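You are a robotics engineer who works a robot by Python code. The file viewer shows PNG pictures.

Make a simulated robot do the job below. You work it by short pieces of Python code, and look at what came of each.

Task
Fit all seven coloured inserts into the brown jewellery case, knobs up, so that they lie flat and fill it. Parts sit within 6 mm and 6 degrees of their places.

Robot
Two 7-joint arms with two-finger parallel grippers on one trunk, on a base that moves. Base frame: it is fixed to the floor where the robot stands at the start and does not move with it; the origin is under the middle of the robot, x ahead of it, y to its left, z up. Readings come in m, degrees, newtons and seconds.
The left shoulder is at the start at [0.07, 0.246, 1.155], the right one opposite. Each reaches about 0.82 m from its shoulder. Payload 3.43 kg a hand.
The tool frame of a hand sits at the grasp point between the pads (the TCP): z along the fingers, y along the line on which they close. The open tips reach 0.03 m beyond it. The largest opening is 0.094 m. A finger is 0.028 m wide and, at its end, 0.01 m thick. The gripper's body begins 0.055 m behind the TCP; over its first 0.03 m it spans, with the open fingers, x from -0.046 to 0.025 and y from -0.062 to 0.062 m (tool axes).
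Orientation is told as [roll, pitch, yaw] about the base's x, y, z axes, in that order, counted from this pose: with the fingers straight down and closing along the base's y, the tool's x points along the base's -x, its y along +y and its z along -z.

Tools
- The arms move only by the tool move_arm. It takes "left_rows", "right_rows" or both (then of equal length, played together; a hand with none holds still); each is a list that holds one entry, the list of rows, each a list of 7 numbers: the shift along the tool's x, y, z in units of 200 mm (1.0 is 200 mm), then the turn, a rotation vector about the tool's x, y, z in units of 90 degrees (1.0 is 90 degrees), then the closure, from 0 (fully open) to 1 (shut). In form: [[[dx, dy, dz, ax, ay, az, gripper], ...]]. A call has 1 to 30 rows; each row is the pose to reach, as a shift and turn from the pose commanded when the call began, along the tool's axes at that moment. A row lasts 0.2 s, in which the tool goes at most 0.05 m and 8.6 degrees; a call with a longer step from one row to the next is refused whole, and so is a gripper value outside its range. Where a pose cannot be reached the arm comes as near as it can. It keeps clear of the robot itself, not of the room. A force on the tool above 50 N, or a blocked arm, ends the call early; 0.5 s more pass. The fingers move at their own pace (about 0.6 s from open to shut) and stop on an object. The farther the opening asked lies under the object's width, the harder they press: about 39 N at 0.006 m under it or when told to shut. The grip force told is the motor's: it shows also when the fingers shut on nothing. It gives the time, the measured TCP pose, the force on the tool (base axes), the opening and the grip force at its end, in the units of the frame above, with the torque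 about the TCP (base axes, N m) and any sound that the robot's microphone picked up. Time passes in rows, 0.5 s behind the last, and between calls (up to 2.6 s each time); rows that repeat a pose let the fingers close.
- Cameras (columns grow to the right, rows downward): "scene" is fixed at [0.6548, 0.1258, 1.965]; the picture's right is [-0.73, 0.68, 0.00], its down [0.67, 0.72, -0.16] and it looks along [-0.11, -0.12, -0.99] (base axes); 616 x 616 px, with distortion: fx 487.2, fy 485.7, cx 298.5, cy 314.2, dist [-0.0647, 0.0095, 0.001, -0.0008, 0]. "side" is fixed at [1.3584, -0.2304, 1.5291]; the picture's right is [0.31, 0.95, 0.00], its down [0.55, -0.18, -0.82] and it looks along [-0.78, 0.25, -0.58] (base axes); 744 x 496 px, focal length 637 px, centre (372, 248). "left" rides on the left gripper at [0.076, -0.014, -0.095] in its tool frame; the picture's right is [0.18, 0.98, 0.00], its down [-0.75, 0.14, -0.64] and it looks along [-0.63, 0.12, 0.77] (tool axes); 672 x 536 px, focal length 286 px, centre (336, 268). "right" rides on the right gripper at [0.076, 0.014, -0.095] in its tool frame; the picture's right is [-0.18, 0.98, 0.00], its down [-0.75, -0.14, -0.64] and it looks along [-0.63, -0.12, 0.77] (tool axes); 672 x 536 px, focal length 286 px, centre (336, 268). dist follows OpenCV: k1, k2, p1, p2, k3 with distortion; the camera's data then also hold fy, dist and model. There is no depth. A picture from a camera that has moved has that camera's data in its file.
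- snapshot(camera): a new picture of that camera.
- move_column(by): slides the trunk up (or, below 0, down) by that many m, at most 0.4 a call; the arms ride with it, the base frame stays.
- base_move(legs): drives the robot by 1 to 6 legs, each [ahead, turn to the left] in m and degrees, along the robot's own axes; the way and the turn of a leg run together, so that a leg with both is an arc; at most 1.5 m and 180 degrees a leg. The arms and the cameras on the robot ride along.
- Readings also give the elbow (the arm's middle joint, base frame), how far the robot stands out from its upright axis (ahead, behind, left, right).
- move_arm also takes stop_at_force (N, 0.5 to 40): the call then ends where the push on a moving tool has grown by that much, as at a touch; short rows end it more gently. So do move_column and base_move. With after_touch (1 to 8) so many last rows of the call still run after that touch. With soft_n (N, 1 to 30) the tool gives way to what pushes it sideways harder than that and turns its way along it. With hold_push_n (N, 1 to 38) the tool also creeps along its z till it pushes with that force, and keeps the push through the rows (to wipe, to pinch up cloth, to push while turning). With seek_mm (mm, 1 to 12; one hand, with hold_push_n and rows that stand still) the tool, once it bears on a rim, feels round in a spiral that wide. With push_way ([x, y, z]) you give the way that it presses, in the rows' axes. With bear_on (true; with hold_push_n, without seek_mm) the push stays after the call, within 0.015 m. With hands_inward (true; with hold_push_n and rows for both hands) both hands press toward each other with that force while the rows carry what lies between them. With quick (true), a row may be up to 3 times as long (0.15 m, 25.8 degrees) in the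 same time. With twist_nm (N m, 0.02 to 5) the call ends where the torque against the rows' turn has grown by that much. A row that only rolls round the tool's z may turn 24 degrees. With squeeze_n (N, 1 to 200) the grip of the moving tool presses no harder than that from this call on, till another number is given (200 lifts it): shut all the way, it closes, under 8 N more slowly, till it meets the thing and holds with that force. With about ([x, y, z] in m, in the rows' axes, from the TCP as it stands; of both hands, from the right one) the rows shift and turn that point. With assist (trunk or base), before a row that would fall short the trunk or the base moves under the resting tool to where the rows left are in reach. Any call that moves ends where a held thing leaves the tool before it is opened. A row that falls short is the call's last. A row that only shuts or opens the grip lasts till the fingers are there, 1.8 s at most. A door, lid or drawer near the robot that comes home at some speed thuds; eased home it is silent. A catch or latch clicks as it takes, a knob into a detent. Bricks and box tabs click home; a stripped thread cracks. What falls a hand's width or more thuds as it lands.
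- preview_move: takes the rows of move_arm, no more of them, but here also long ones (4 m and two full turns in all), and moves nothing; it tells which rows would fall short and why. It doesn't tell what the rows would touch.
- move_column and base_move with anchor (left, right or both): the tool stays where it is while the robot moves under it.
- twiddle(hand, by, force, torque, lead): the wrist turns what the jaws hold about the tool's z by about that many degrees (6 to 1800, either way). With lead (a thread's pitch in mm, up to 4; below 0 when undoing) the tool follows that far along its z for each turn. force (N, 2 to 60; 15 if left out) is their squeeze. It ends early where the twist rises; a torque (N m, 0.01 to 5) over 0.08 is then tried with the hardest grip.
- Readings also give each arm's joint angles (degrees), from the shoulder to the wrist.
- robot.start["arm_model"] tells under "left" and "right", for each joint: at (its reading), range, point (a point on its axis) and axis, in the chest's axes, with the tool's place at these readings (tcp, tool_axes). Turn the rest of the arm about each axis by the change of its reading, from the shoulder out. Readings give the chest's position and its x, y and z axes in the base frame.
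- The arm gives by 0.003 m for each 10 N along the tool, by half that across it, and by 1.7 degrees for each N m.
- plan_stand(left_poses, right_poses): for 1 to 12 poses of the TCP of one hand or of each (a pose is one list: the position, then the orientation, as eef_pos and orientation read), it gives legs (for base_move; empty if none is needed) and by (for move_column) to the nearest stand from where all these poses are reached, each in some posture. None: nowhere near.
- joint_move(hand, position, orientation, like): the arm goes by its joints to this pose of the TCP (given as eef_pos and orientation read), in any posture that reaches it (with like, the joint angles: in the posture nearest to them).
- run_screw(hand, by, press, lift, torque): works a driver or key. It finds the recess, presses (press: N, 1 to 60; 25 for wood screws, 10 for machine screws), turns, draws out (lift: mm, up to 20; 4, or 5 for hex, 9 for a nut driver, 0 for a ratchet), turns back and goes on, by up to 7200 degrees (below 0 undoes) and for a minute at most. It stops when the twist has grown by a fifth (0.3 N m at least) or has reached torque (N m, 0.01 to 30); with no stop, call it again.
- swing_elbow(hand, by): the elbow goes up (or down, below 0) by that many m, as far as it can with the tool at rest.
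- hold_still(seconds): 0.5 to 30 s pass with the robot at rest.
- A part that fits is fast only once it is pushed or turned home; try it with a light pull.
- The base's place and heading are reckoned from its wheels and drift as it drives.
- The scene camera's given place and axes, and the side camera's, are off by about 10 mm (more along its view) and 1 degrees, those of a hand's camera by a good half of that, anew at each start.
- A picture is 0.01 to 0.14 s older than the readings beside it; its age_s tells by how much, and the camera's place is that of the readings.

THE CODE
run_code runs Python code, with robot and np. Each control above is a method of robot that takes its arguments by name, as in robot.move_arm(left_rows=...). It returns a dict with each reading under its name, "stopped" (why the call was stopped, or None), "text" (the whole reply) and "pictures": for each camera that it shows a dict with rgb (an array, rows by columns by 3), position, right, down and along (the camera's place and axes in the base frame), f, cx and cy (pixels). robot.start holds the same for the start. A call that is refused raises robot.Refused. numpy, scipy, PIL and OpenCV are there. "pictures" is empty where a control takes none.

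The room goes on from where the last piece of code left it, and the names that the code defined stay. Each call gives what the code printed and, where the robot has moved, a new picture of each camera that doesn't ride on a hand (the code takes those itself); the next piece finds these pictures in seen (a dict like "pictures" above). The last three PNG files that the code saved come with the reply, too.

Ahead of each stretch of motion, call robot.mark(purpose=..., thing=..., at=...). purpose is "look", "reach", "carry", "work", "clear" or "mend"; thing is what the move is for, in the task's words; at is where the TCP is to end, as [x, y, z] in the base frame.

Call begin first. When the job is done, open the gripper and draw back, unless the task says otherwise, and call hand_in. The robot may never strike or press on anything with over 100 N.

Request:
begin()

```text
The code runs in /workdir/runs/start0.
time_s: 0.0
left_eef_pos: [0.5415, 0.2277, 1.1677]
left_orientation: [-0.1, 0.1, 0.0]
left_force: [-0.6, 0.7, 0.9]
left_moment: [0.01, -0.01, -0.02]
left_grip_width: 0.0939
left_gripper_force: 0.1
left_joint angles: [155.0, 11.9, 16.0, 81.3, 10.0, -92.6, 41.6]
left_elbow: [0.2149, 0.2988, 1.4033]
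right_eef_pos: [0.3733, -0.2038, 1.1518]
right_orientation: [0.2, 0.0, 0.1]
right_force: [-0.2, -0.2, 0.0]
right_moment: [-0.03, 0.03, 0.0]
right_grip_width: 0.0937
right_gripper_force: 0.1
right_joint angles: [165.4, 48.2, 42.0, 121.7, -13.2, -102.3, 82.4]
right_elbow: [0.1461, -0.4481, 1.3498]
trunk travel left (down, up): [-0.735, 0.105]
robot x, y, heading: [0.0008, 0.0029, -0.1]
stands out: [0.601, 0.272, 0.363, 0.526]
chest position: [0.0005, -0.0001, 1.1562]
chest axes: [[1.0, 0.0, -0.0001], [0.0, 1.0, 0.0], [0.0001, 0.0, 1.0]]
at 0 s; pictures: scene, side
```

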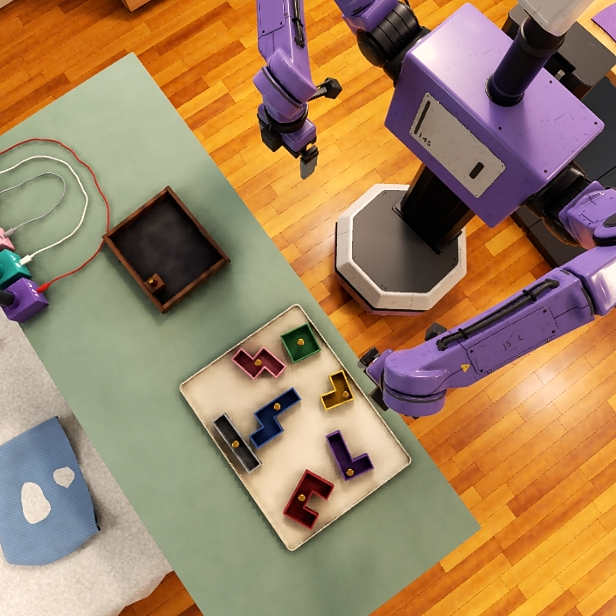

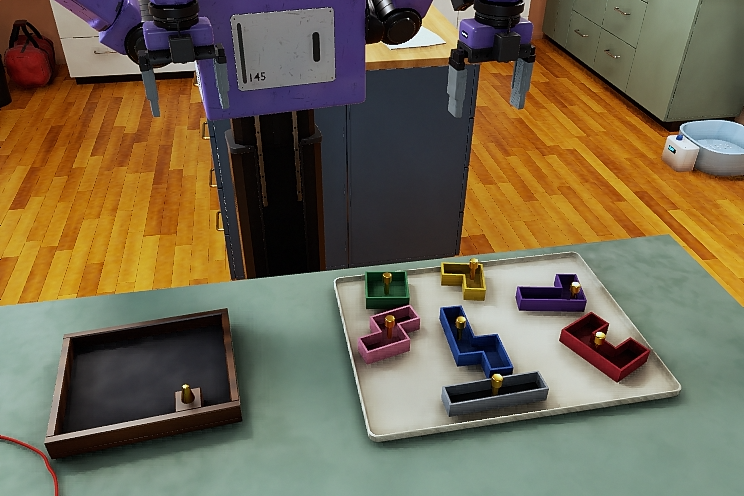

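```python
from PIL import Image
import cv2
print(robot.start.keys())
print(robot.start['arm_model'])
P=robot.start['pictures']
for k,v in P.items():
    print(k,{a:b for a,b in v.items() if a!='rgb'})
def crop(p,box,s,name):
    im=Image.fromarray(p['rgb']).crop(box); im=im.resize((int(im.width*s),int(im.height*s)),Image.BICUBIC); im.save(name)
crop(P['scene'],(170,290,420,560),4,'a.png')
crop(P['scene'],(90,170,245,325),6,'b.png')
crop(P['side'],(320,230,700,460),3.5,'c.png')
```

```text
dict_keys(['stopped', 'text', 'time_s', 'left_eef_pos', 'left_orientation', 'left_force', 'left_moment', 'left_grip_width', 'left_gripper_force', 'left_joint angles', 'left_elbow', 'right_eef_pos', 'right_orientation', 'right_force', 'right_moment', 'right_grip_width', 'right_gripper_force', 'right_joint angles', 'right_elbow', 'trunk travel left (down, up)', 'robot x, y, heading', 'stands out', 'chest position', 'chest axes', 'pictures', 'arm_model'])
{'left': {'at': [155.03, 11.89, 16.0, 81.26, 9.99, -92.63, 41.59], 'range': [[-66.0, 170.0], [-23.0, 147.0], [-147.0, 147.0], [2.0, 144.0], [-164.0, 164.0], [-164.0, 164.0], [-172.0, 172.0]], 'point': [[0.0699, 0.1771, 0.0001], [0.0699, 0.2463, 0.0001], [0.1057, 0.2642, 0.0771], [0.216, 0.298, 0.2464], [0.3255, 0.2801, 0.251], [0.5411, 0.2266, 0.202], [0.5411, 0.2266, 0.147]], 'axis': [[0.0, -1.0, 0.0], [-0.9066, 0.0, 0.4221], [-0.413, -0.2061, -0.8871], [0.1663, 0.9406, -0.296], [-0.9478, 0.2353, 0.2153], [-0.575, -0.6477, 0.4999], [-0.0005, 0.0001, 1.0]], 'slides': [False, False, False, False, False, False, False], 'tcp': [0.5412, 0.2266, 0.012], 'tool_axes': [[-1.0, -0.0001, -0.0005], [-0.0001, 1.0, -0.0001], [0.0005, -0.0001, -1.0]]}, 'right': {'at': [165.36, 48.16, 41.95, 121.66, -13.24, -102.3, 82.44], 'range': [[-66.0, 170.0], [-23.0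, 147.0], [-147.0, 147.0], [2.0, 144.0], [-164.0, 164.0], [-164.0, 164.0], [-172.0, 172.0]], 'point': [[0.0699, -0.177, 0.0001], [0.0699, -0.2462, 0.0001], [0.0845, -0.3109, 0.0562], [0.1437, -0.4487, 0.1957], [0.2287, -0.3781, 0.2071], [0.3722, -0.2028, 0.1869], [0.3723, -0.2028, 0.1319]], 'axis': [[0.0, -1.0, 0.0], [0.9676, 0.0, -0.2526], [0.1685, -0.7449, 0.6455], [-0.5069, 0.4961, 0.7049], [0.6311, 0.7706, -0.0886], [0.8593, -0.1121, -0.499], [0.0015, 0.0011, -1.0]], 'slides': [False, False, False, False, False, False, False], 'tcp': [0.3725, -0.2026, -0.0031], 'tool_axes': [[-1.0, -0.0015, -0.0015], [-0.0015, 1.0, 0.0011], [0.0015, 0.0011, -1.0]]}}
scene {'position': array([0.6548, 0.1258, 1.965 ]), 'right': array([-0.7336,  0.6796,  0.    ]), 'down': array([ 0.6709,  0.7243, -0.1589]), 'along': array([-0.108 , -0.1166, -0.9873]), 'f': 487.2, 'cx': 298.5, 'cy': 314.2, 'fy': 485.7, 'dist': array([-0.0647,  0.0095,  0.001 , -0.0008,  0.    ]), 'model': 'radial', 'age_s': 0.022}
right {'position': array([ 0.2981, -0.189 ,  1.248 ]), 'right': array([1.816e-01, 9.834e-01, 9.000e-04]), 'down': array([ 0.7528, -0.1396,  0.6433]), 'along': array([ 0.6327, -0.1163, -0.7656]), 'f': 285.7, 'cx': 336.0, 'cy': 268.0, 'age_s': 0.042}
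left {'position': array([0.4655, 0.2147, 1.2634]), 'right': array([-1.848e-01,  9.828e-01, -1.000e-04]), 'down': array([0.7536, 0.1417, 0.642 ]), 'along': array([ 0.631 ,  0.1184, -0.7668]), 'f': 285.7, 'cx': 336.0, 'cy': 268.0, 'age_s': 0.042}
side {'position': array([ 1.3584, -0.2304,  1.5291]), 'right': array([0.3072, 0.9517, 0.    ]), 'down': array([ 0.5504, -0.1776, -0.8158]), 'along': array([-0.7764,  0.2506, -0.5783]), 'f': 636.8, 'cx': 372.0, 'cy': 248.0, 'age_s': 0.031}
at 0 s; pictures: a.png, b.png, c.png
```

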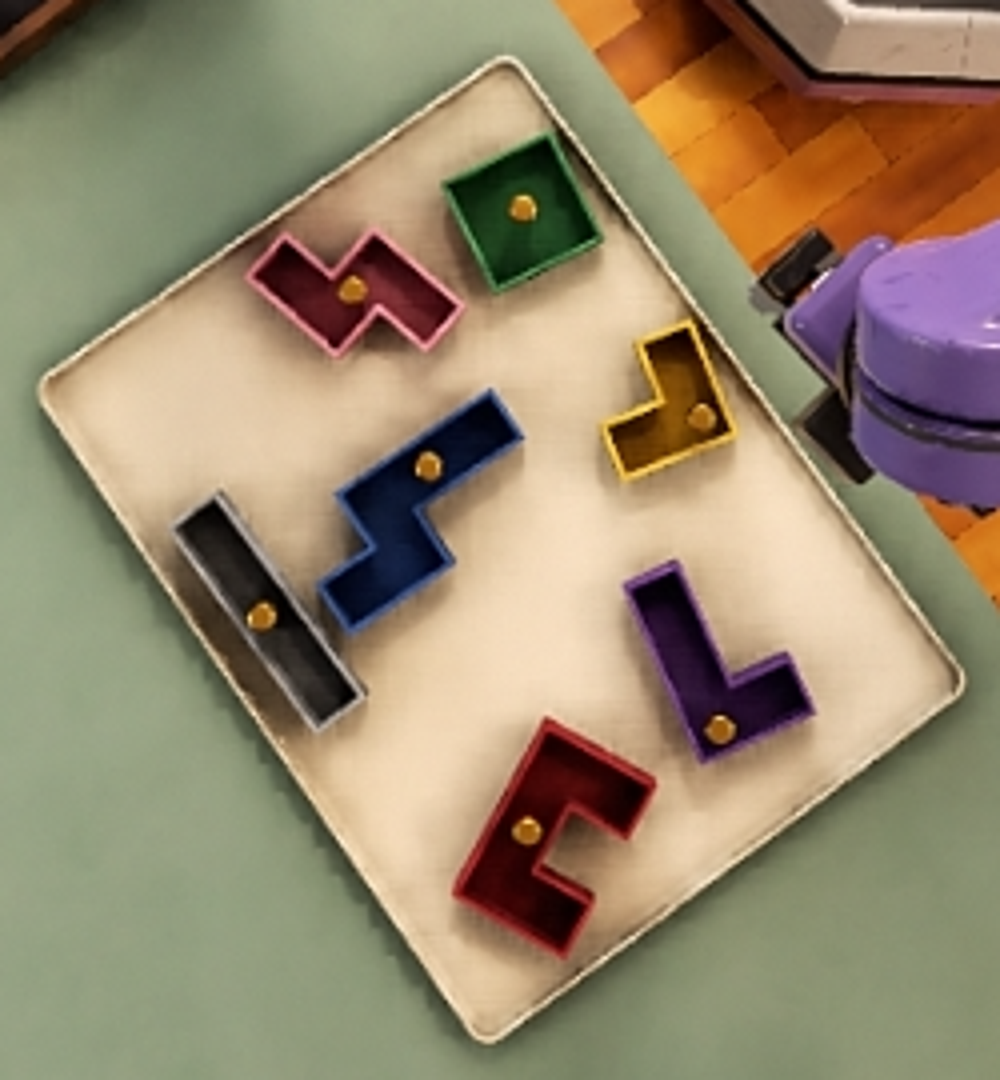

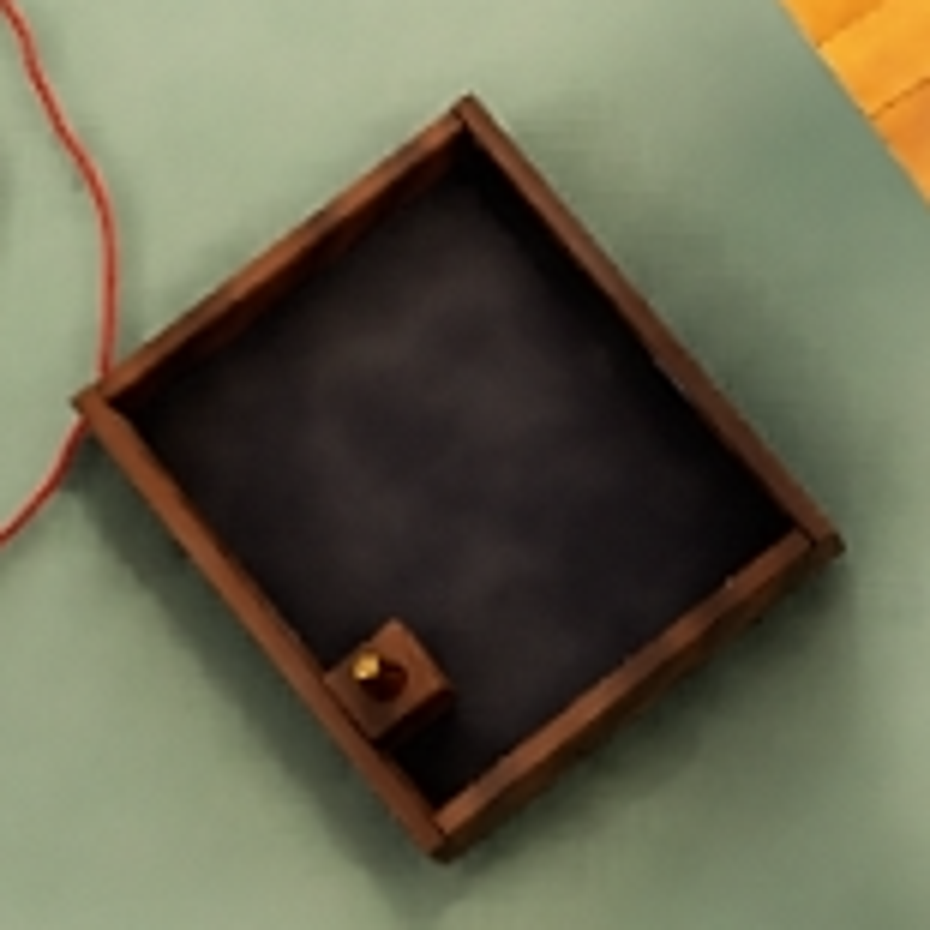

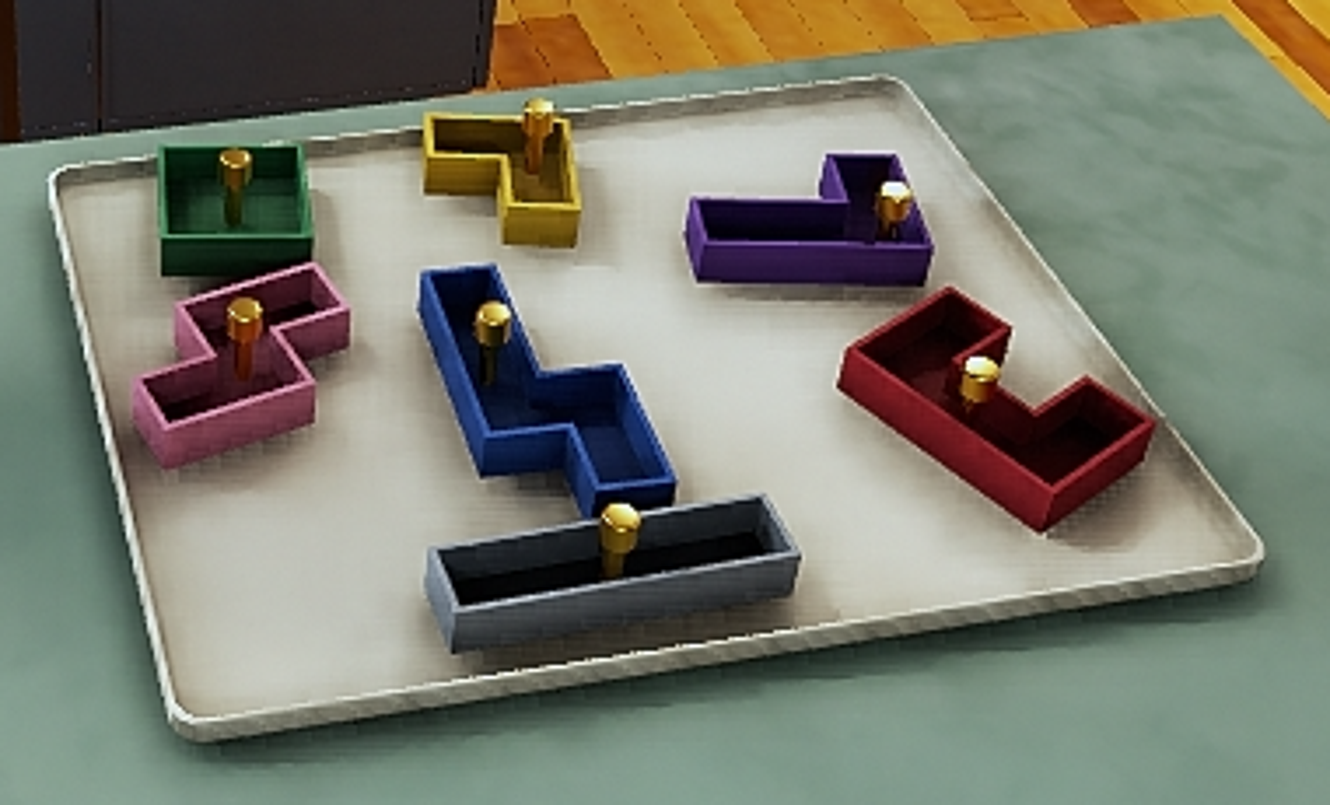

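```python
crop(P['left'],(0,0,672,536),2,'a.png')
crop(P['right'],(0,0,672,536),2,'b.png')
crop(P['side'],(30,290,260,470),5,'c.png')
```

```text
at 0 s; pictures: a.png, b.png, c.png
```

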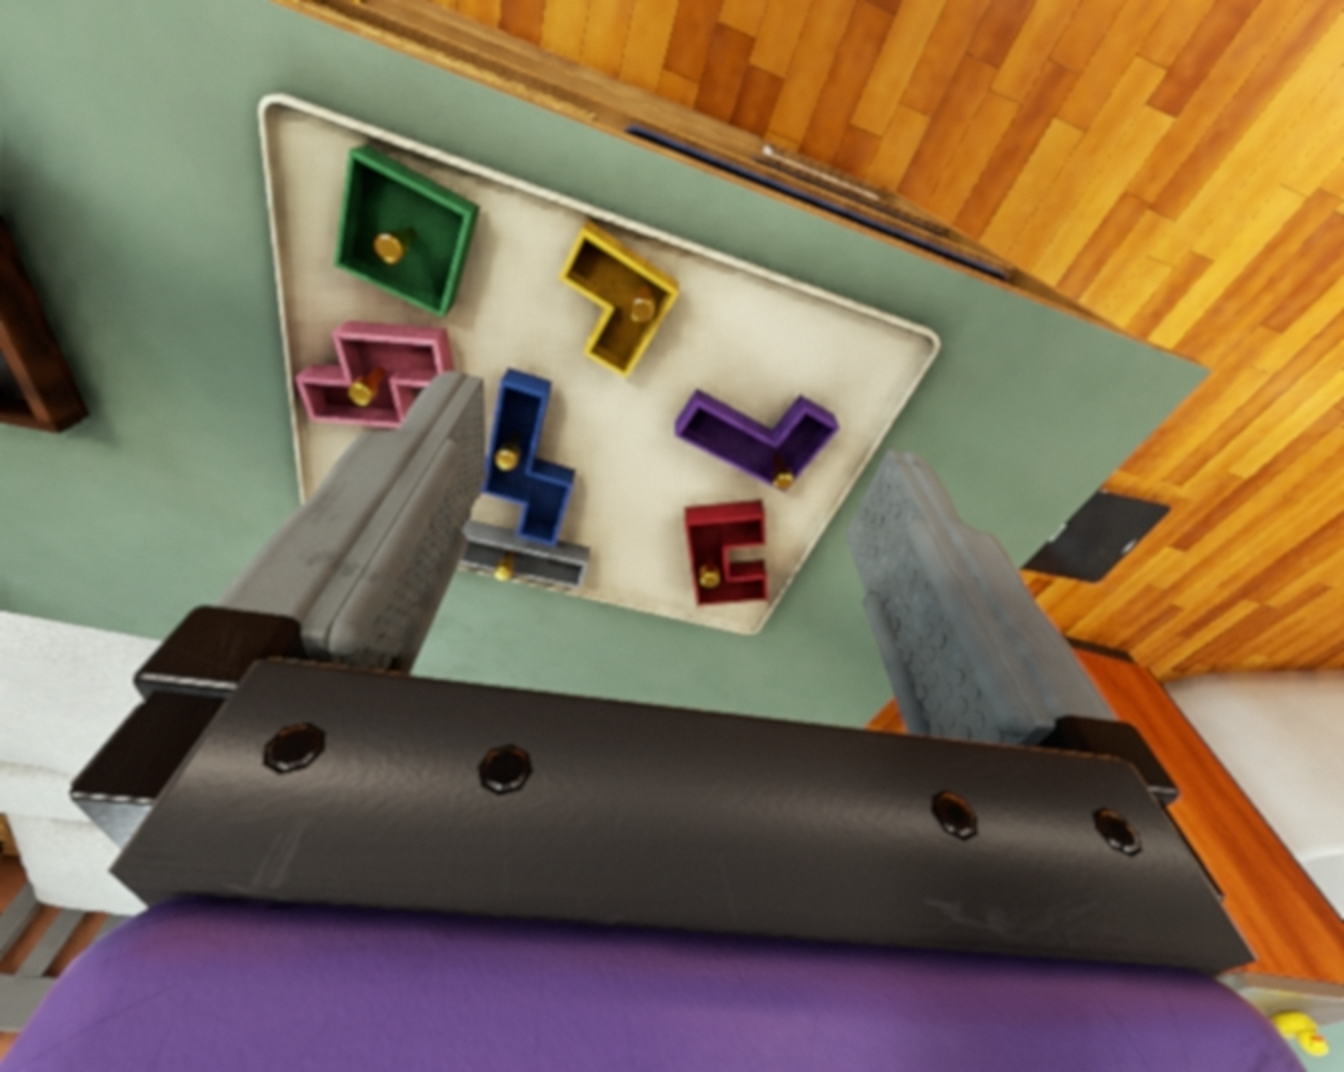

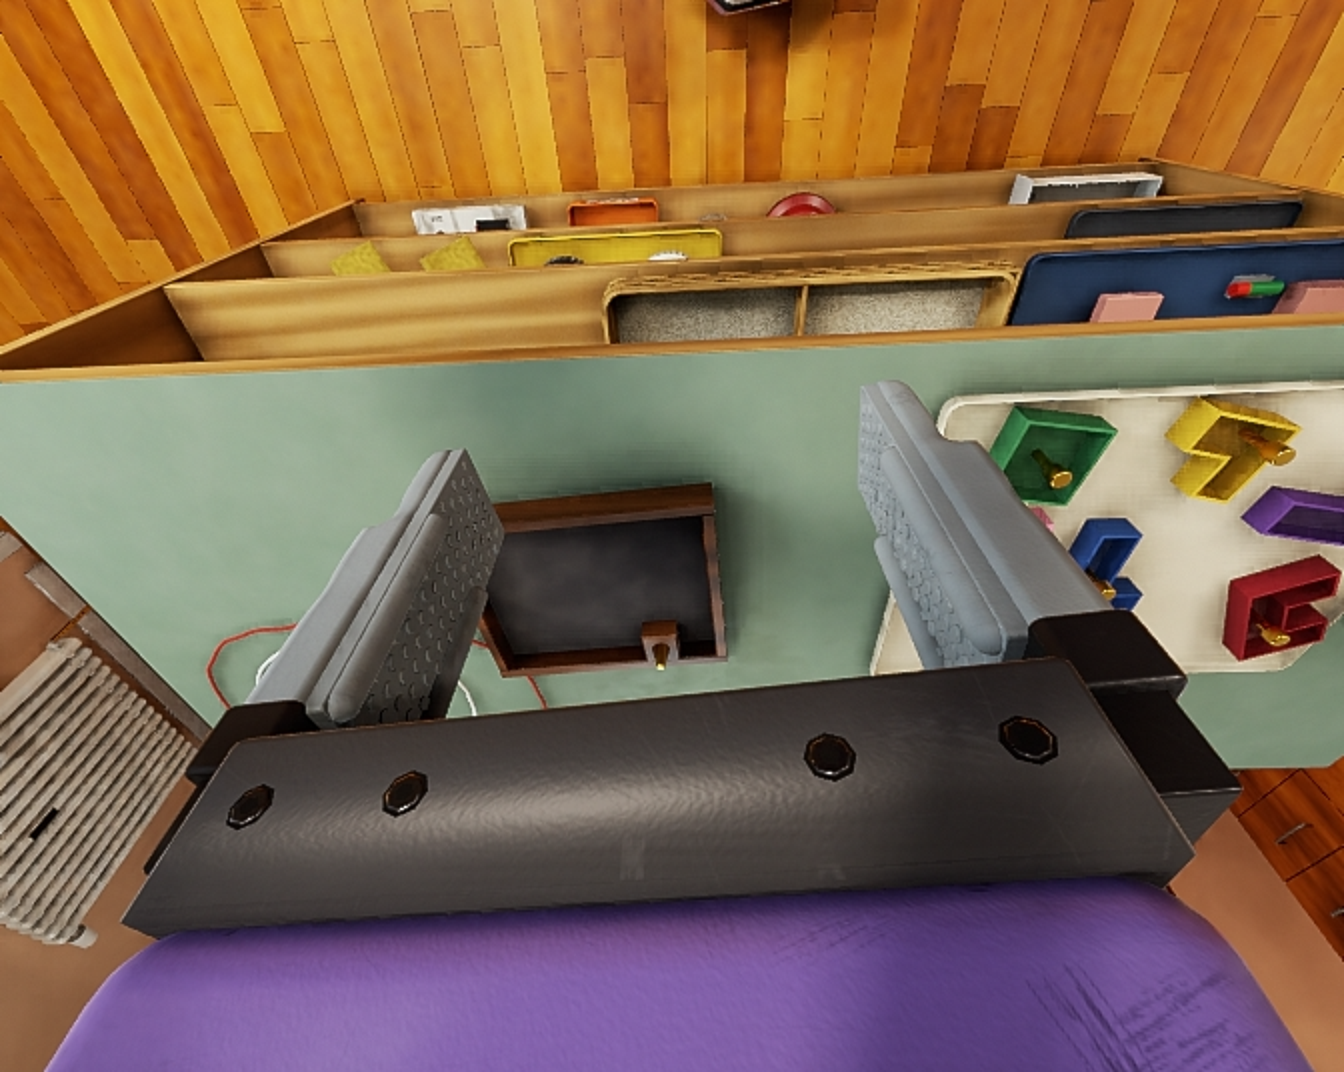

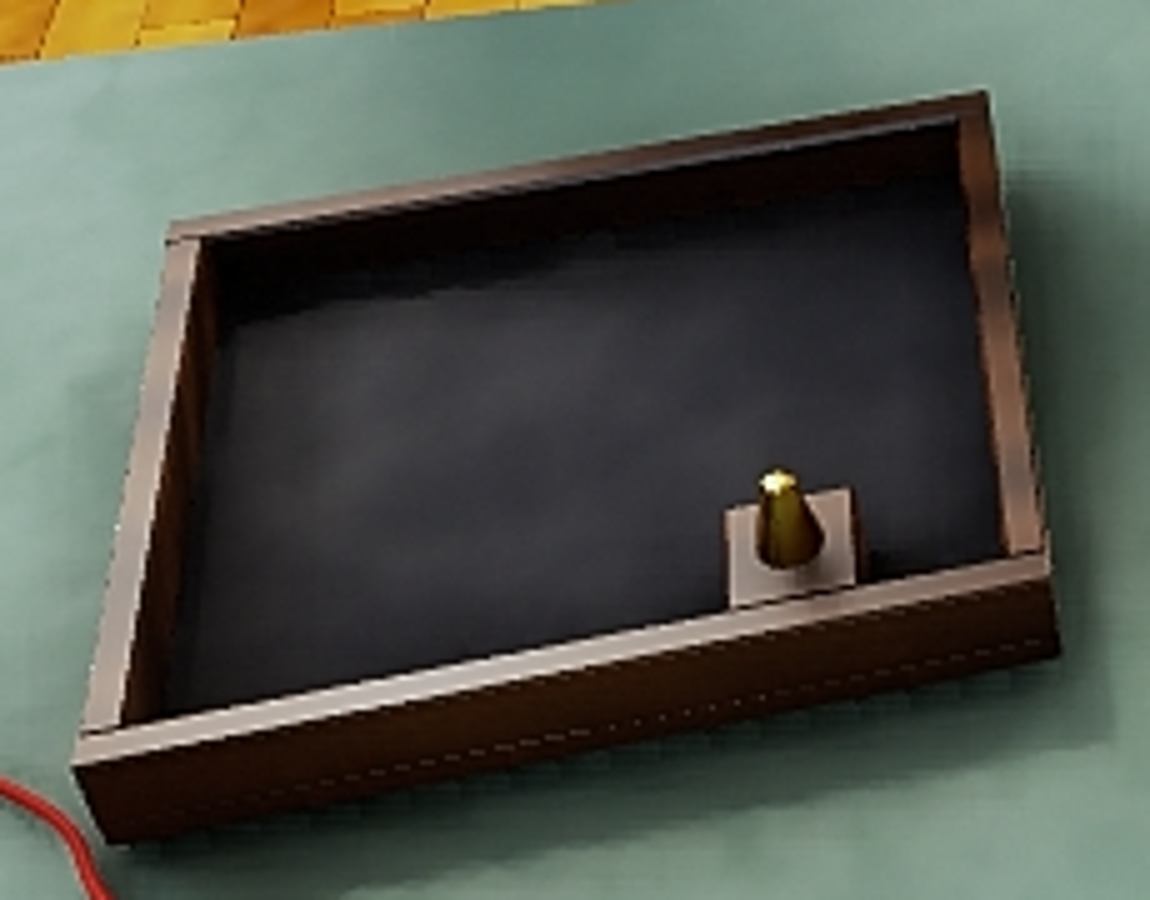

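```python
from scipy.optimize import least_squares
from scipy.spatial.transform import Rotation as Rot
def camR(p):
    R=np.array([p['right'],p['down'],p['along']],float).T
    u,_,vt=np.linalg.svd(R); return u@vt
def mkcam(p):
    return dict(R=camR(p),t=np.array(p['position'],float),f=p['f'],fy=p.get('fy',p['f']),cx=p['cx'],cy=p['cy'],dist=np.array(p.get('dist',np.zeros(5)),float),rgb=p['rgb'])
def adj(c,d):
    c2=dict(c); c2['t']=c['t']+c['R']@d[:3]; c2['R']=c['R']@Rot.from_rotvec(d[3:6]).as_matrix(); return c2
def proj(c,X):
    X=np.atleast_2d(X); q=(X-c['t'])@c['R']; x=q[:,0]/q[:,2]; y=q[:,1]/q[:,2]
    k1,k2,p1,p2,k3=c['dist']; r2=x*x+y*y; s=1+k1*r2+k2*r2*r2+k3*r2**3
    xd=x*s+2*p1*x*y+p2*(r2+2*x*x); yd=y*s+p1*(r2+2*y*y)+2*p2*x*y
    return np.c_[c['f']*xd+c['cx'],c['fy']*yd+c['cy']]
def ray(c,uv):
    K=np.array([[c['f'],0,c['cx']],[0,c['fy'],c['cy']],[0,0,1.]])
    n=cv2.undistortPoints(np.array(uv,float).reshape(-1,1,2),K,c['dist']).reshape(-1,2)
    d=np.c_[n,np.ones(len(n))]@c['R'].T; return d/np.linalg.norm(d,axis=1)[:,None]
def onz(c,uv,z):
    d=ray(c,uv); return c['t']+d*((z-c['t'][2])/d[:,2])[:,None]
def tri(obs):
    A=np.zeros((3,3));b=np.zeros(3)
    for c,uv in obs:
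        d=ray(c,uv)[0];M=np.eye(3)-np.outer(d,d);A+=M;b+=M@c['t']
    return np.linalg.solve(A,b)
C0={k:mkcam(v) for k,v in P.items()}
sa=lambda L:[None if p is None else np.array(p)/4+[170,290] for p in L]
sb=lambda L:[None if p is None else np.array(p)/6+[90,170] for p in L]
sc=lambda L:[None if p is None else np.array(p)/3.5+[320,230] for p in L]
sd=lambda L:[None if p is None else np.array(p)/5+[30,290] for p in L]
h2=lambda L:[None if p is None else np.array(p)/2 for p in L]
N=None
OBS={
'green':dict(scene=sa([(443,185),(552,133),(604,240),(497,293),(523,207)]),side=sc([(160,238),(158,146),(303,145),(315,236),(235,157)]),left=h2([(335,264),(350,150),(476,207),(444,316),(388,249)]),right=h2([N,(1003,432),(1117,432),(1068,505),(1060,480)])),
'pink':dict(scene=sa([(247,275),(285,234),(331,273),(371,229),(465,307),(425,352),(379,313),(337,357),(351,289)]),side=sc([(160,425),(133,379),(208,358),(175,304),(315,261),(351,308),(279,331),(314,386),(245,305)]),left=h2([(310,423),(297,381),(347,382),(334,336),(443,338),N,(396,383),(398,427),(361,394)])),
'yellow':dict(scene=sa([(636,343),(694,321),(736,437),(625,481),(602,425),(660,403),(702,416)]),side=sc([(424,155),(424,113),(571,117),(581,207),(502,206),(500,157),(539,105)]),left=h2([(562,278),(586,228),(678,291),(627,377),(586,354),(608,308),(642,310)]),right=h2([(1186,456),(1214,421),(1301,428),(1226,503),(1187,498),(1216,460),(1283,455)])),
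'blue':dict(scene=sa([(492,389),(524,438),(423,511),(455,564),(351,634),(317,585),(369,549),(335,495),(428,465)]),side=sc([(419,270),(495,264),(540,373),(623,364),(677,481),(593,488),(570,429),(482,435),(492,310)]),left=h2([(505,378),(549,389),(532,467),(574,478),(556,545),(519,538),(526,503),(483,492),(506,459)])),
'grey':dict(scene=sa([(172,527),(220,492),(365,695),(318,731),(261,616)]),side=sc([(452,609),(427,548),(765,494),(802,555),(621,513)]),left=h2([N,N,(588,560),(582,588),(503,574)])),
'purple':dict(scene=sa([(624,585),(678,560),(732,681),(791,654),(816,712),(703,764),(720,730)]),side=sc([(701,242),(689,197),(843,200),(826,154),(897,154),(935,246),(895,189)]),left=h2([(676,432),(697,400),(774,446),(803,405),(838,425),(782,489),(785,481)])),
'red':dict(scene=sa([(548,718),(657,779),(628,840),(571,808),(540,866),(596,898),(565,957),(453,893),(527,831)]),side=sc([(844,348),(949,286),(1012,327),(958,361),(1033,412),(1087,376),(1157,422),(1054,491),(982,365)]),left=h2([(686,521),(764,515),(766,546),(727,549),(729,578),(768,575),(768,601),(696,605),(710,579)])),
'case':dict(scene=sb([(470,93),(845,545),(438,860),(73,402),(368,665)]),side=sd([(170,222),(988,90),(1050,573),(73,765),(777,480)]),right=h2([N,(714,508),(727,660),(503,676),(660,667)])),
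}
for k,o in OBS.items():
    n=len(o['scene']); X=[]
    for i in range(n):
        X.append(tri([(C0[c],o[c][i]) for c in o if o[c][i] is not None]))
    X=np.array(X);print(k);print(np.round(X,4)); print(np.round(np.linalg.norm(np.roll(X[:-1],-1,0)-X[:-1],axis=1),4))
```

```text
green
[[0.6018 0.0091 0.865 ]
 [0.5417 0.0253 0.8697]
 [0.5584 0.0966 0.8714]
 [0.6248 0.0766 0.873 ]
 [0.5823 0.0521 0.8919]]
[0.0624 0.0733 0.0694 0.0718]
pink
[[ 7.205e-01 -2.780e-02  8.707e-01]
 [ 6.887e-01 -3.080e-02  8.681e-01]
 [ 6.840e-01  4.000e-03  8.664e-01]
 [ 6.497e-01  8.000e-04  8.679e-01]
 [ 6.390e-01  7.190e-02  8.653e-01]
 [ 6.703e-01  6.970e-02  8.659e-01]
 [ 6.783e-01  3.920e-02  8.671e-01]
 [ 7.139e-01  4.030e-02  8.686e-01]
 [ 6.803e-01  2.180e-02  8.880e-01]]
[0.0321 0.0351 0.0346 0.0719 0.0313 0.0315 0.0356 0.0685]
yellow
[[0.5865 0.1502 0.8759]
 [0.556  0.1622 0.8759]
 [0.5801 0.2269 0.8757]
 [0.6437 0.2019 0.8754]
 [0.6322 0.1698 0.8746]
 [0.5993 0.1822 0.8736]
 [0.5883 0.2047 0.894 ]]
[0.0328 0.0691 0.0684 0.0341 0.0352 0.0345]
blue
[[0.6595 0.1153 0.867 ]
 [0.6642 0.1484 0.8661]
 [0.7342 0.1386 0.8658]
 [0.7399 0.1734 0.8661]
 [0.8099 0.1623 0.8697]
 [0.8056 0.129  0.8714]
 [0.7703 0.1345 0.868 ]
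 [0.7643 0.0987 0.869 ]
 [0.7143 0.1225 0.8892]]
[0.0335 0.0707 0.0353 0.071  0.0337 0.0358 0.0363 0.1061]
grey
[[0.8392 0.0454 0.8612]
 [0.8068 0.049  0.8602]
 [0.8257 0.1926 0.8679]
 [0.859  0.1896 0.8699]
 [0.836  0.121  0.89  ]]
[0.0326 0.1451 0.0335 0.1458]
purple
[[0.6791 0.2457 0.8693]
 [0.6487 0.2558 0.8705]
 [0.673  0.3225 0.8737]
 [0.6381 0.3345 0.8715]
 [0.6492 0.366  0.8725]
 [0.714  0.3438 0.8717]
 [0.693  0.334  0.892 ]]
[0.0321 0.0711 0.037  0.0334 0.0685 0.1042]
red
[[0.7605 0.2699 0.8706]
 [0.7396 0.334  0.8732]
 [0.7723 0.3455 0.8738]
 [0.7833 0.3123 0.8723]
 [0.818  0.3238 0.8715]
 [0.8068 0.3575 0.8727]
 [0.8398 0.3678 0.8732]
 [0.8609 0.3022 0.8721]
 [0.8059 0.3021 0.8918]]
[0.0674 0.0347 0.035  0.0365 0.0355 0.0345 0.0689 0.1055]
case
[[ 0.5502 -0.4495  0.872 ]
 [ 0.571  -0.2059  0.8822]
 [ 0.7664 -0.2182  0.8803]
 [ 0.7543 -0.4556  0.879 ]
 [ 0.7352 -0.2825  0.9046]]
[0.2446 0.1958 0.2378 0.2043]
at 0 s; pictures: none, as the robot has not moved
```

```python
np.set_printoptions(suppress=True,linewidth=160,precision=4)
CELLS=dict(green=[(0,0),(1,0),(0,1),(1,1)],pink=[(1,0),(1,1),(0,1),(0,2)],yellow=[(0,0),(0,1),(1,1)],blue=[(0,0),(1,0),(2,0),(2,1),(3,1)],grey=[(0,0),(0,1),(0,2),(0,3)],purple=[(1,0),(1,1),(1,2),(0,2)],red=[(0,0),(1,0),(2,0),(0,1),(2,1)])
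KNOB=dict(green=(.5,.5),pink=(.5,1),yellow=(0,1),blue=(1,0),grey=(0,1.5),purple=(1,2),red=(1,0))
def rot90(p,k):
    x,y=p
    for _ in range(k%4): x,y=-y,x
    return x,y
free={(i,j) for i in range(5) for j in range(6)}-{(4,4)}
PL={}
for n,cs in CELLS.items():
    L=[];seen_=set()
    for k in range(4):
        r=[rot90(c,k) for c in cs]; kb=rot90(KNOB[n],k)
        for dx in range(-5,10):
            for dy in range(-5,10):
                s=frozenset((x+dx,y+dy) for x,y in r)
                if s<=free and s not in seen_: seen_.add(s); L.append((s,k,(kb[0]+dx,kb[1]+dy)))
    PL[n]=L
SOL=[]
def rec(fr,used):
    if not fr: SOL.append(dict(used));return
    c=min(fr)
    for n in CELLS:
        if n in used: continue
        for pl in PL[n]:
            if c in pl[0] and pl[0]<=fr:
                used[n]=pl; rec(fr-pl[0],used); del used[n]
rec(frozenset(free),{})
ch=dict(green='G',pink='K',yellow='Y',blue='B',grey='S',purple='P',red='R')
for s in SOL:
    print({n:(v[1]*90,v[2]) for n,v in s.items()})
    for i in range(4,-1,-1):
        print(' '.join(next((ch[n] for n,v in s.items() if (i,j) in v[0]),'#') for j in range(5,-1,-1)))
```

```text
{'purple': (270, (2, 0)), 'blue': (180, (2, 2)), 'grey': (0, (0, 3.5)), 'red': (270, (1, 4)), 'pink': (90, (3, 4.5)), 'green': (0, (3.5, 0.5)), 'yellow': (270, (4, 3))}
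K # Y Y G G
K K Y B G G
R K R B P P
R R R B B P
S S S S B P
at 0 s; pictures: none, as the robot has not moved
```

```python
print('table front',onz(C0['scene'],[(133,52),(480,528)],0.843))
print('right cam edge',onz(C0['right'],[(0,191),(300,179),(672,164)],0.843))
print('base',onz(C0['scene'],[(336,220),(335,268),(372,305),(425,305),(466,268),(466,228),(375,185)],0.2))
print('cab',onz(C0['scene'],[(510,215),(552,265)],0.0), onz(C0['side'],[(366,70),(450,66)],0.9))
crop(P['scene'],(300,0,616,330),3,'a.png')
poses=[[0.582,0.052,0.903,0,0,0],[0.836,0.121,0.903,0,0,0],[0.693,0.334,0.903,0,0,40],[0.806,0.302,0.903,0,0,60],[0.806,0.302,0.97,0,0,60],[0.654,-0.422,0.903,0,0,-40],[0.709,-0.408,0.903,0,0,0],[0.59,-0.29,0.903,0,0,0],[0.733,-0.319,0.903,0,0,-40]]
for kw in ('right_poses','left_poses'):
    try: print(robot.plan_stand(**{kw:poses})['text'])
    except Exception as e: print(e)
```

```text
table front [[ 0.3745 -0.817   0.843 ]
 [ 0.5637  0.6214  0.843 ]]
right cam edge [[ 0.3913 -0.7212  0.843 ]
 [ 0.4554 -0.2714  0.843 ]
 [ 0.5302  0.2534  0.843 ]]
base [[ 0.1099 -0.2526  0.2   ]
 [ 0.2428 -0.1186  0.2   ]
 [ 0.2394  0.0763  0.2   ]
 [ 0.0948  0.2099  0.2   ]
 [-0.1207  0.2159  0.2   ]
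 [-0.2352  0.1067  0.2   ]
 [-0.0997 -0.2538  0.2   ]]
cab [[-0.5214  0.1934  0.    ]
 [-0.4925  0.468   0.    ]] [[-0.3175  0.2927  0.9   ]
 [-0.2748  0.5313  0.9   ]]
legs: [[0.15, 0.0], [0.0, 60.0]]
by: 0.1
legs: [[0.0, -26.6], [0.1677, 0.0], [0.0, -33.4]]
by: 0.1
at 0 s; pictures: scene, side, a.png
```

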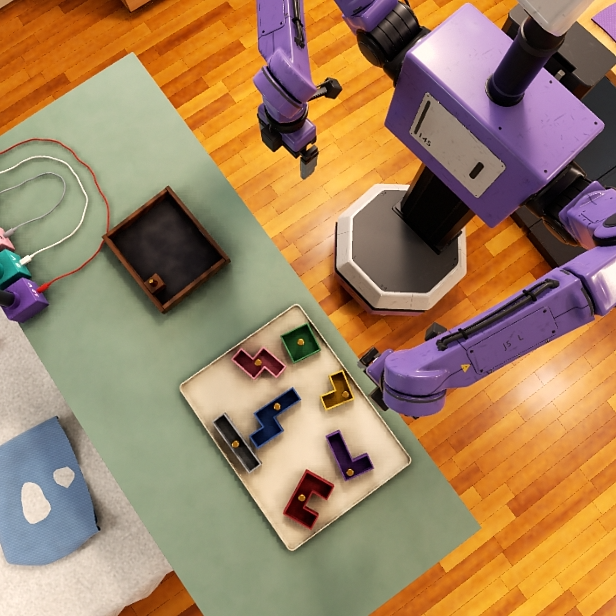

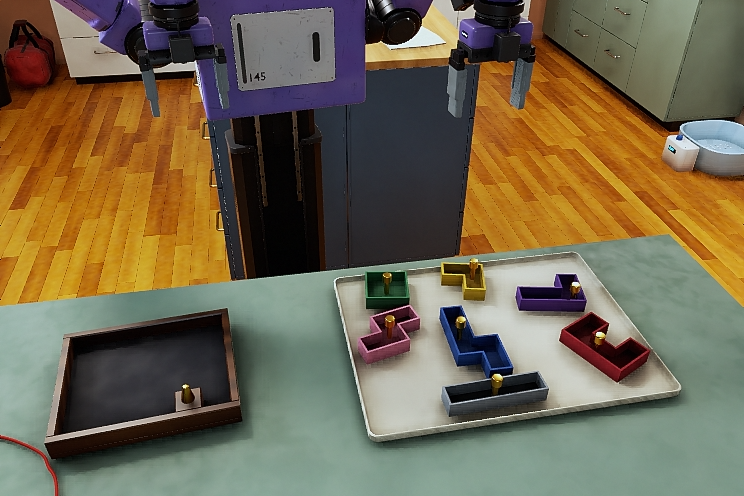

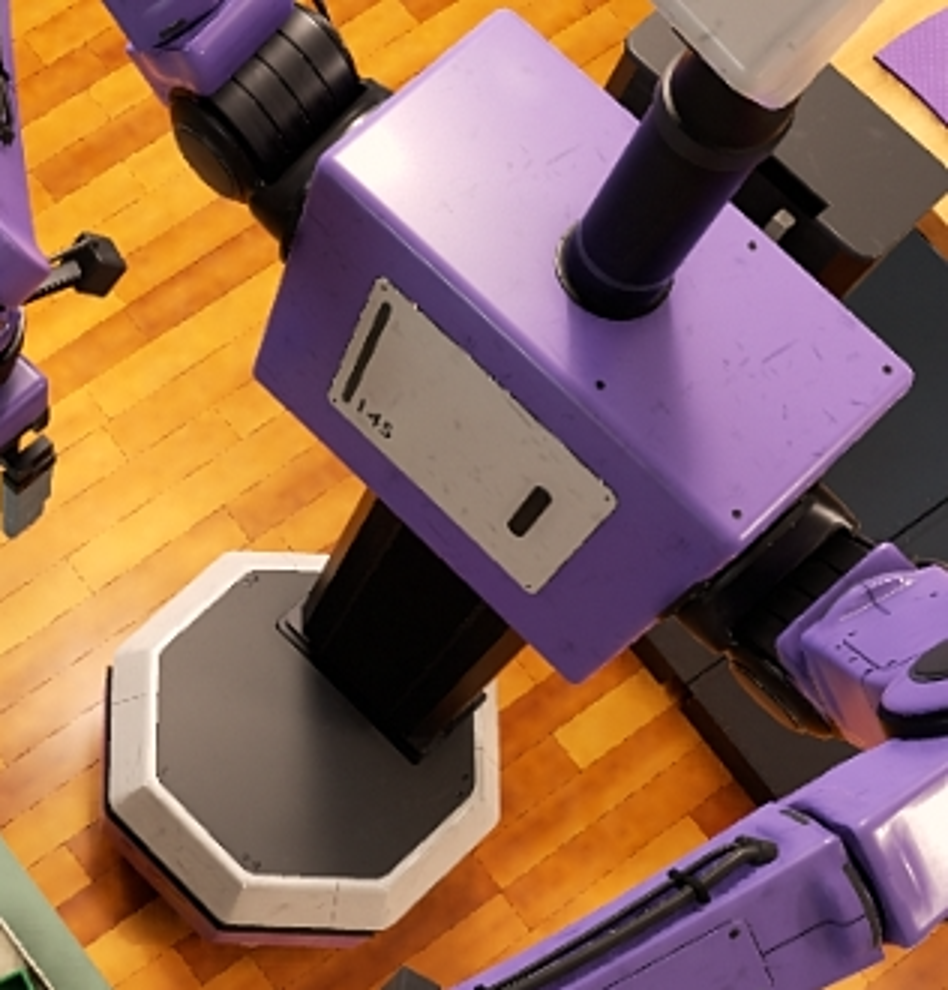

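```python
AM=robot.start['arm_model']['right']
q0=np.array(AM['at']);AX=np.array(AM['axis']);AX/=np.linalg.norm(AX,axis=1)[:,None];PT=np.array(AM['point']);RG=np.array(AM['range'])
T0=np.array(AM['tcp']);R0=np.array(AM['tool_axes']).T
def rodr(a,t):
    K=np.array([[0,-a[2],a[1]],[a[2],0,-a[0]],[-a[1],a[0],0]]);return np.eye(3)+np.sin(t)*K+(1-np.cos(t))*K@K
def fk(q):
    R=np.eye(3);t=np.zeros(3);ax=[];pt=[]
    for i in range(7):
        ax.append(R@AX[i]);pt.append(R@PT[i]+t)
        Ri=rodr(AX[i],np.radians(q[i]-q0[i])); t=t+R@(PT[i]-Ri@PT[i]); R=R@Ri
    p=R@T0+t; ax=np.array(ax);pt=np.array(pt)
    J=np.vstack([np.cross(ax,p-pt).T,ax.T])
    return p,R@R0,J,pt
RD=np.diag([-1.,1,-1])
Rz=lambda a:Rot.from_euler('z',a,degrees=True).as_matrix()
def toolR(o): return Rot.from_euler('xyz',o,degrees=True).as_matrix()@RD
def ik(q,p,R,it=30):
    q=q.copy()
    for _ in range(it):
        pp,RR,J,pt=fk(q); e=np.r_[p-pp,Rot.from_matrix(R@RR.T).as_rotvec()]
        Ji=J.T@np.linalg.inv(J@J.T+1e-5*np.eye(6))
        g=np.clip(RG[:,0]+20-q,0,None)-np.clip(q-RG[:,1]+20,0,None)
        dq=np.degrees(Ji@e)+(np.eye(7)-Ji@J)@g*0.05
        q=np.clip(q+np.clip(dq,-8,8),RG[:,0]+1,RG[:,1]-1)
    return q,np.linalg.norm(e[:3])
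def sim(stand,way,q=None,verbose=True):
    x,y,h,zc=stand;Rb=Rz(h);tb=np.array([x,y,zc]);q=q0.copy() if q is None else np.array(q,float)
    p,R,_,_=fk(q);Rw=Rb@R@RD;cur=np.r_[Rb@p+tb,np.degrees(np.arctan2(Rw[1,0],Rw[0,0]))]
    for nm,w in way:
        w=np.array(w,float);em=0
        for s in np.linspace(0,1,12)[1:]:
            c=cur+(w-cur)*s;q,e=ik(q,Rb.T@(c[:3]-tb),Rb.T@Rz(c[3])@RD,8);em=max(em,e)
        cur=w;pt=fk(q)[3]
        if verbose:print(nm,np.round(q),round(em,4),'ext',round(np.linalg.norm(pt[5]-pt[1]),3),'elbow',np.round(Rb@pt[3]+tb,2))
way=[('green',[.582,.052,.903,74]),('g>',[.709,-.408,.903,-4]),('red',[.806,.302,.903,108]),('r>',[.628,-.276,.903,-4]),('grey',[.836,.121,.903,-8]),('s>',[.59,-.29,.903,-4]),('blue',[.714,.1225,.903,81.5]),('b>',[.659,-.35,.903,-94]),('yellow',[.588,.205,.903,-21]),('y>',[.733,-.319,.903,-94])]
for st in [(0.15,0,60,1.156),(0.14,0.14,40,1.156),(0.17,0.18,25,1.156),(0.17,0.18,25,1.23)]:
    print(st);sim(st,way)
```

```text
(0.15, 0, 60, 1.156)
green [ 140.  138.   34.  143.  -64. -145.   68.] 0.036 ext 0.258 elbow [ 0.52 -0.26  0.98]
g> [ 45. 146.  66.  94. -28. -54.  -2.] 0.0894 ext 0.469 elbow [ 0.47 -0.3   1.31]
red [  57.   48.  135.   68.  -75. -122.    3.] 0.0085 ext 0.551 elbow [ 0.67 -0.    1.06]
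r> [ 30. 146.  72. 132. -41. -35.  11.] 0.0874 ext 0.312 elbow [ 0.5  -0.26  1.35]
grey [-32. 142. 146.  95. -13. -50.  62.] 0.1212 ext 0.468 elbow [ 0.63 -0.04  1.33]
s> [ 20. 146.  66. 135. -22. -26. -15.] 0.087 ext 0.296 elbow [ 0.51 -0.23  1.36]
blue [ -6. 122. 146. 121. -55. -62.  17.] 0.113 ext 0.359 elbow [ 0.64 -0.16  1.29]
b> [ 21. 146.  67. 114.  -8. -35.  69.] 0.039 ext 0.393 elbow [ 0.51 -0.24  1.36]
yellow [  32.   69.  140.  127.  -67. -119.  170.] 0.1179 ext 0.334 elbow [ 0.67 -0.12  1.06]
y> [ 47. 146.  77. 105. -42. -56. 110.] 0.0182 ext 0.426 elbow [ 0.48 -0.3   1.31]
(0.14, 0.14, 40, 1.156)
green [ 143.  130.   32.  143.  -65. -138.   46.] 0.0166 ext 0.258 elbow [ 0.44 -0.24  1.  ]
g> [ 130.  131.   80.   71.  -77. -126.   28.] 0.0088 ext 0.543 elbow [ 0.41 -0.27  1.04]
red [107.  35.  47.  68. -40. -79. -24.] 0.0 ext 0.551 elbow [0.63 0.04 1.21]
r> [167.  92.  -4. 143. -73. -98.  37.] 0.4043 ext 0.258 elbow [ 0.56 -0.21  1.14]
grey [ 169.  117.   -2.  104.  -50. -151.  123.] 0.371 ext 0.433 elbow [ 0.52 -0.2   1.02]
s> [ 117.  146.   81.  120.  -66. -128.   49.] 0.1843 ext 0.366 elbow [ 0.32 -0.27  1.05]
blue [114.  82.  54. 115. -64. -93.  18.] 0.0644 ext 0.389 elbow [ 0.58 -0.18  1.17]
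b> [  99.  141.   80.   95.  -65. -104.  122.] 0.0 ext 0.467 elbow [ 0.33 -0.29  1.12]
yellow [ 96.  70.  72. 130. -68. -95. 150.] 0.0 ext 0.321 elbow [ 0.62 -0.12  1.16]
y> [ 100.  127.   78.   86.  -64. -103.  126.] 0.0 ext 0.499 elbow [ 0.4  -0.29  1.12]
(0.17, 0.18, 25, 1.156)
green [137.  90.  29. 142. -71. -98.  34.] 0.0 ext 0.261 elbow [ 0.48 -0.26  1.15]
g> [ 139.  117.   59.   70.  -73. -120.   27.] 0.0 ext 0.546 elbow [ 0.4  -0.28  1.06]
red [102.  19.  55.  61. -40. -83. -25.] 0.0 ext 0.569 elbow [0.62 0.04 1.2 ]
r> [169.  37. -63. 113.  -4. -35. -19.] 0.0319 ext 0.397 elbow [ 0.47 -0.17  1.37]
grey [126.   4. -10.  79.  22. -55.  33.] 0.0 ext 0.52 elbow [0.58 0.07 1.3 ]
s> [169.  34. -69. 117.   5. -32. -32.] 0.0047 ext 0.38 elbow [ 0.46 -0.16  1.37]
blue [142.   9.  -1. 111.  -3. -37. -42.] 0.0 ext 0.405 elbow [0.54 0.03 1.36]
b> [140.  36. -65.  94.  48. -51.  38.] 0.0 ext 0.47 elbow [ 0.55 -0.12  1.32]
yellow [153. -22.   9. 126.  42. -31.  41.] 0.0005 ext 0.338 elbow [0.42 0.15 1.38]
y> [134.  35. -55.  84.  44. -56.  53.] 0.0 ext 0.504 elbow [ 0.57 -0.11  1.3 ]
(0.17, 0.18, 25, 1.23)
green [124.  80.  25. 137. -88. -77.  31.] 0.0 ext 0.288 elbow [ 0.52 -0.24  1.24]
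g> [135. 114.  47.  65. -75. -99.  17.] 0.0 ext 0.559 elbow [ 0.4  -0.28  1.15]
red [ 93.  16.  54.  55. -44. -76. -29.] 0.0 ext 0.581 elbow [0.62 0.06 1.23]
r> [169.  51. -61. 108. -25. -28.  -6.] 0.0065 ext 0.415 elbow [ 0.48 -0.21  1.39]
grey [115.  15.   3.  74.  -1. -48.  44.] 0.0 ext 0.534 elbow [0.61 0.03 1.32]
s> [169.  49. -68. 112. -16. -24. -20.] 0.0124 ext 0.399 elbow [ 0.48 -0.21  1.4 ]
blue [129.  18.   6. 106. -29. -31. -25.] 0.0 ext 0.423 elbow [0.59 0.01 1.38]
b> [143.  49. -56.  90.  28. -39.  46.] 0.0 ext 0.485 elbow [ 0.54 -0.18  1.36]
yellow [137. -16.  10. 121.  25. -16.  48.] 0.0 ext 0.36 elbow [0.49 0.15 1.41]
y> [129.  45. -45.  80.  32. -46.  56.] 0.0 ext 0.518 elbow [ 0.57 -0.15  1.33]
at 0 s; pictures: none, as the robot has not moved
```

```python
def rows_from(p0,R0_,poses):
    out=[]
    for p,R,g in poses:
        out.append([*(R0_.T@(np.array(p)-p0)/0.2),*(Rot.from_matrix(R0_.T@R).as_rotvec()/(np.pi/2)),float(g)])
    return [[float(v) for v in r] for r in out]
ps=np.array(robot.start['right_eef_pos']);Rs=toolR(robot.start['right_orientation'])
def prev_stand(st,way):
    x,y,h,zc=st;Rb=Rz(h);tb=np.array([x,y,zc-1.156])
    L=[(Rb.T@(np.array(w[:3])-tb),Rb.T@Rz(w[3])@RD,0) for n,w in way]
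    r=robot.preview_move(right_rows=[rows_from(ps,Rs,L)]);return r
for st in [(0.17,0.18,25,1.156),(0.19,0.24,15,1.156),(0.19,0.24,15,1.23),(0.12,0.16,35,1.156)]:
    print(st)
    for w in (way[:5],way[4:9],way[6:]):
        try: r=prev_stand(st,w);print(r['text'])
        except Exception as e: print('ERR',e)
print(r.keys())
```

```text
(0.17, 0.18, 25, 1.156)
every row is in reach
every row is in reach
every row is in reach
(0.19, 0.24, 15, 1.156)
every row is in reach
every row is in reach
every row is in reach
(0.19, 0.24, 15, 1.23)
every row is in reach
every row is in reach
every row is in reach
(0.12, 0.16, 35, 1.156)
every row is in reach
every row is in reach
every row is in reach
dict_keys(['stopped', 'text', 'every row is in reach', 'pictures'])
at 0 s; pictures: scene, side
```

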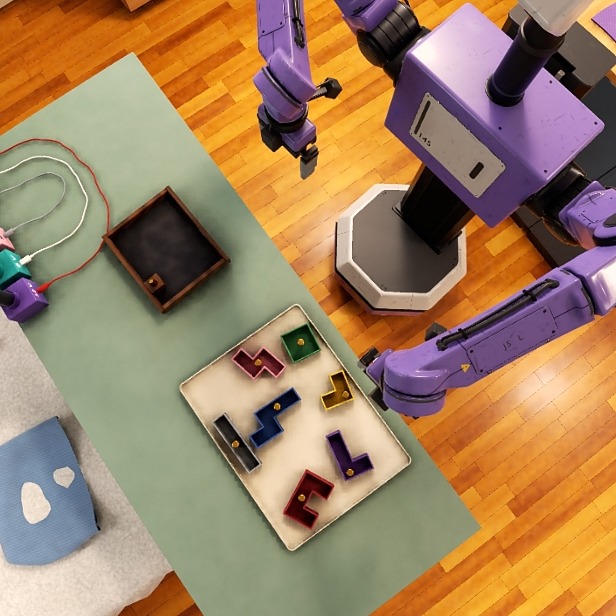

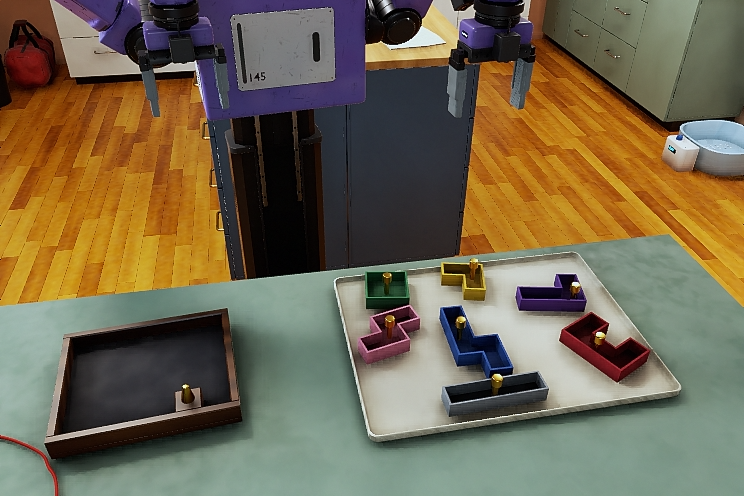

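```python
robot.mark(purpose='reach',thing='coloured inserts and jewellery case',at=[0.59,0.146,1.222])
r=robot.base_move(legs=[[0,51],[0.267,0],[0,-31]]);print(r['text'])
if not r['stopped']:
    r=robot.move_column(by=0.07);print(r['text'])
SH=[]
def snap(tag,cam='right'):
    s=robot.snapshot(camera=cam);c=mkcam(s['pictures'][cam]);c['tag']=tag;c['cam']=cam;c['s']={k:v for k,v in s.items() if k!='pictures'}
    SH.append(c);return c
c=snap('stand');print(c['s']);crop(c,(0,0,672,536),2,'a.png')
```

```text
time_s: 6.0
left_eef_pos: [0.6005, 0.6066, 1.1678]
left_orientation: [0.0, 0.0, 19.6]
left_force: [-0.2, 0.6, -0.4]
left_moment: [0.02, -0.01, 0.03]
left_grip_width: 0.0939
left_gripper_force: 0.1
left_joint angles: [155.1, 11.9, 15.9, 81.2, 10.1, -92.7, 41.5]
left_elbow: [0.272, 0.564, 1.4013]
right_eef_pos: [0.5851, 0.1466, 1.1521]
right_orientation: [0.0, -0.1, 19.7]
right_force: [-1.2, 0.7, -0.4]
right_moment: [0.0, 0.02, 0.0]
right_grip_width: 0.0937
right_gripper_force: 0.1
right_joint angles: [165.5, 48.0, 41.8, 121.7, -13.2, -102.1, 82.4]
right_elbow: [0.4524, -0.1623, 1.3494]
trunk travel left (down, up): [-0.735, 0.105]
robot x, y, heading: [0.1675, 0.2127, 19.4]
stands out: [0.601, 0.272, 0.363, 0.525]
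chest position: [0.1677, 0.2126, 1.1556]
chest axes: [[0.9423, 0.3347, -0.0001], [-0.3347, 0.9423, -0.0006], [-0.0001, 0.0006, 1.0]]
time_s: 7.5
left_eef_pos: [0.6006, 0.6064, 1.2382]
left_orientation: [0.0, 0.0, 19.6]
left_force: [-0.3, 0.2, -0.7]
left_moment: [-0.01, -0.01, 0.0]
left_grip_width: 0.0939
left_gripper_force: 0.1
left_joint angles: [155.1, 11.8, 15.8, 81.3, 10.2, -92.6, 41.4]
left_elbow: [0.2703, 0.5642, 1.4715]
right_eef_pos: [0.586, 0.145, 1.2223]
right_orientation: [0.1, 0.0, 19.8]
right_force: [0.2, 0.1, 1.0]
right_moment: [-0.01, -0.02, 0.01]
right_grip_width: 0.0937
right_gripper_force: 0.1
right_joint angles: [165.5, 48.0, 41.7, 121.8, -13.3, -102.0, 82.3]
right_elbow: [0.4541, -0.1636, 1.4213]
trunk travel left (down, up): [-0.805, 0.035]
robot x, y, heading: [0.1675, 0.2127, 19.4]
stands out: [0.601, 0.272, 0.362, 0.526]
chest position: [0.167, 0.2114, 1.225]
chest axes: [[0.9422, 0.3351, -0.0004], [-0.3351, 0.9422, 0.0001], [0.0004, 0.0, 1.0]]
{'stopped': None, 'text': 'taken', 'taken': ''}
at 7 s; pictures: scene, side, a.png
```

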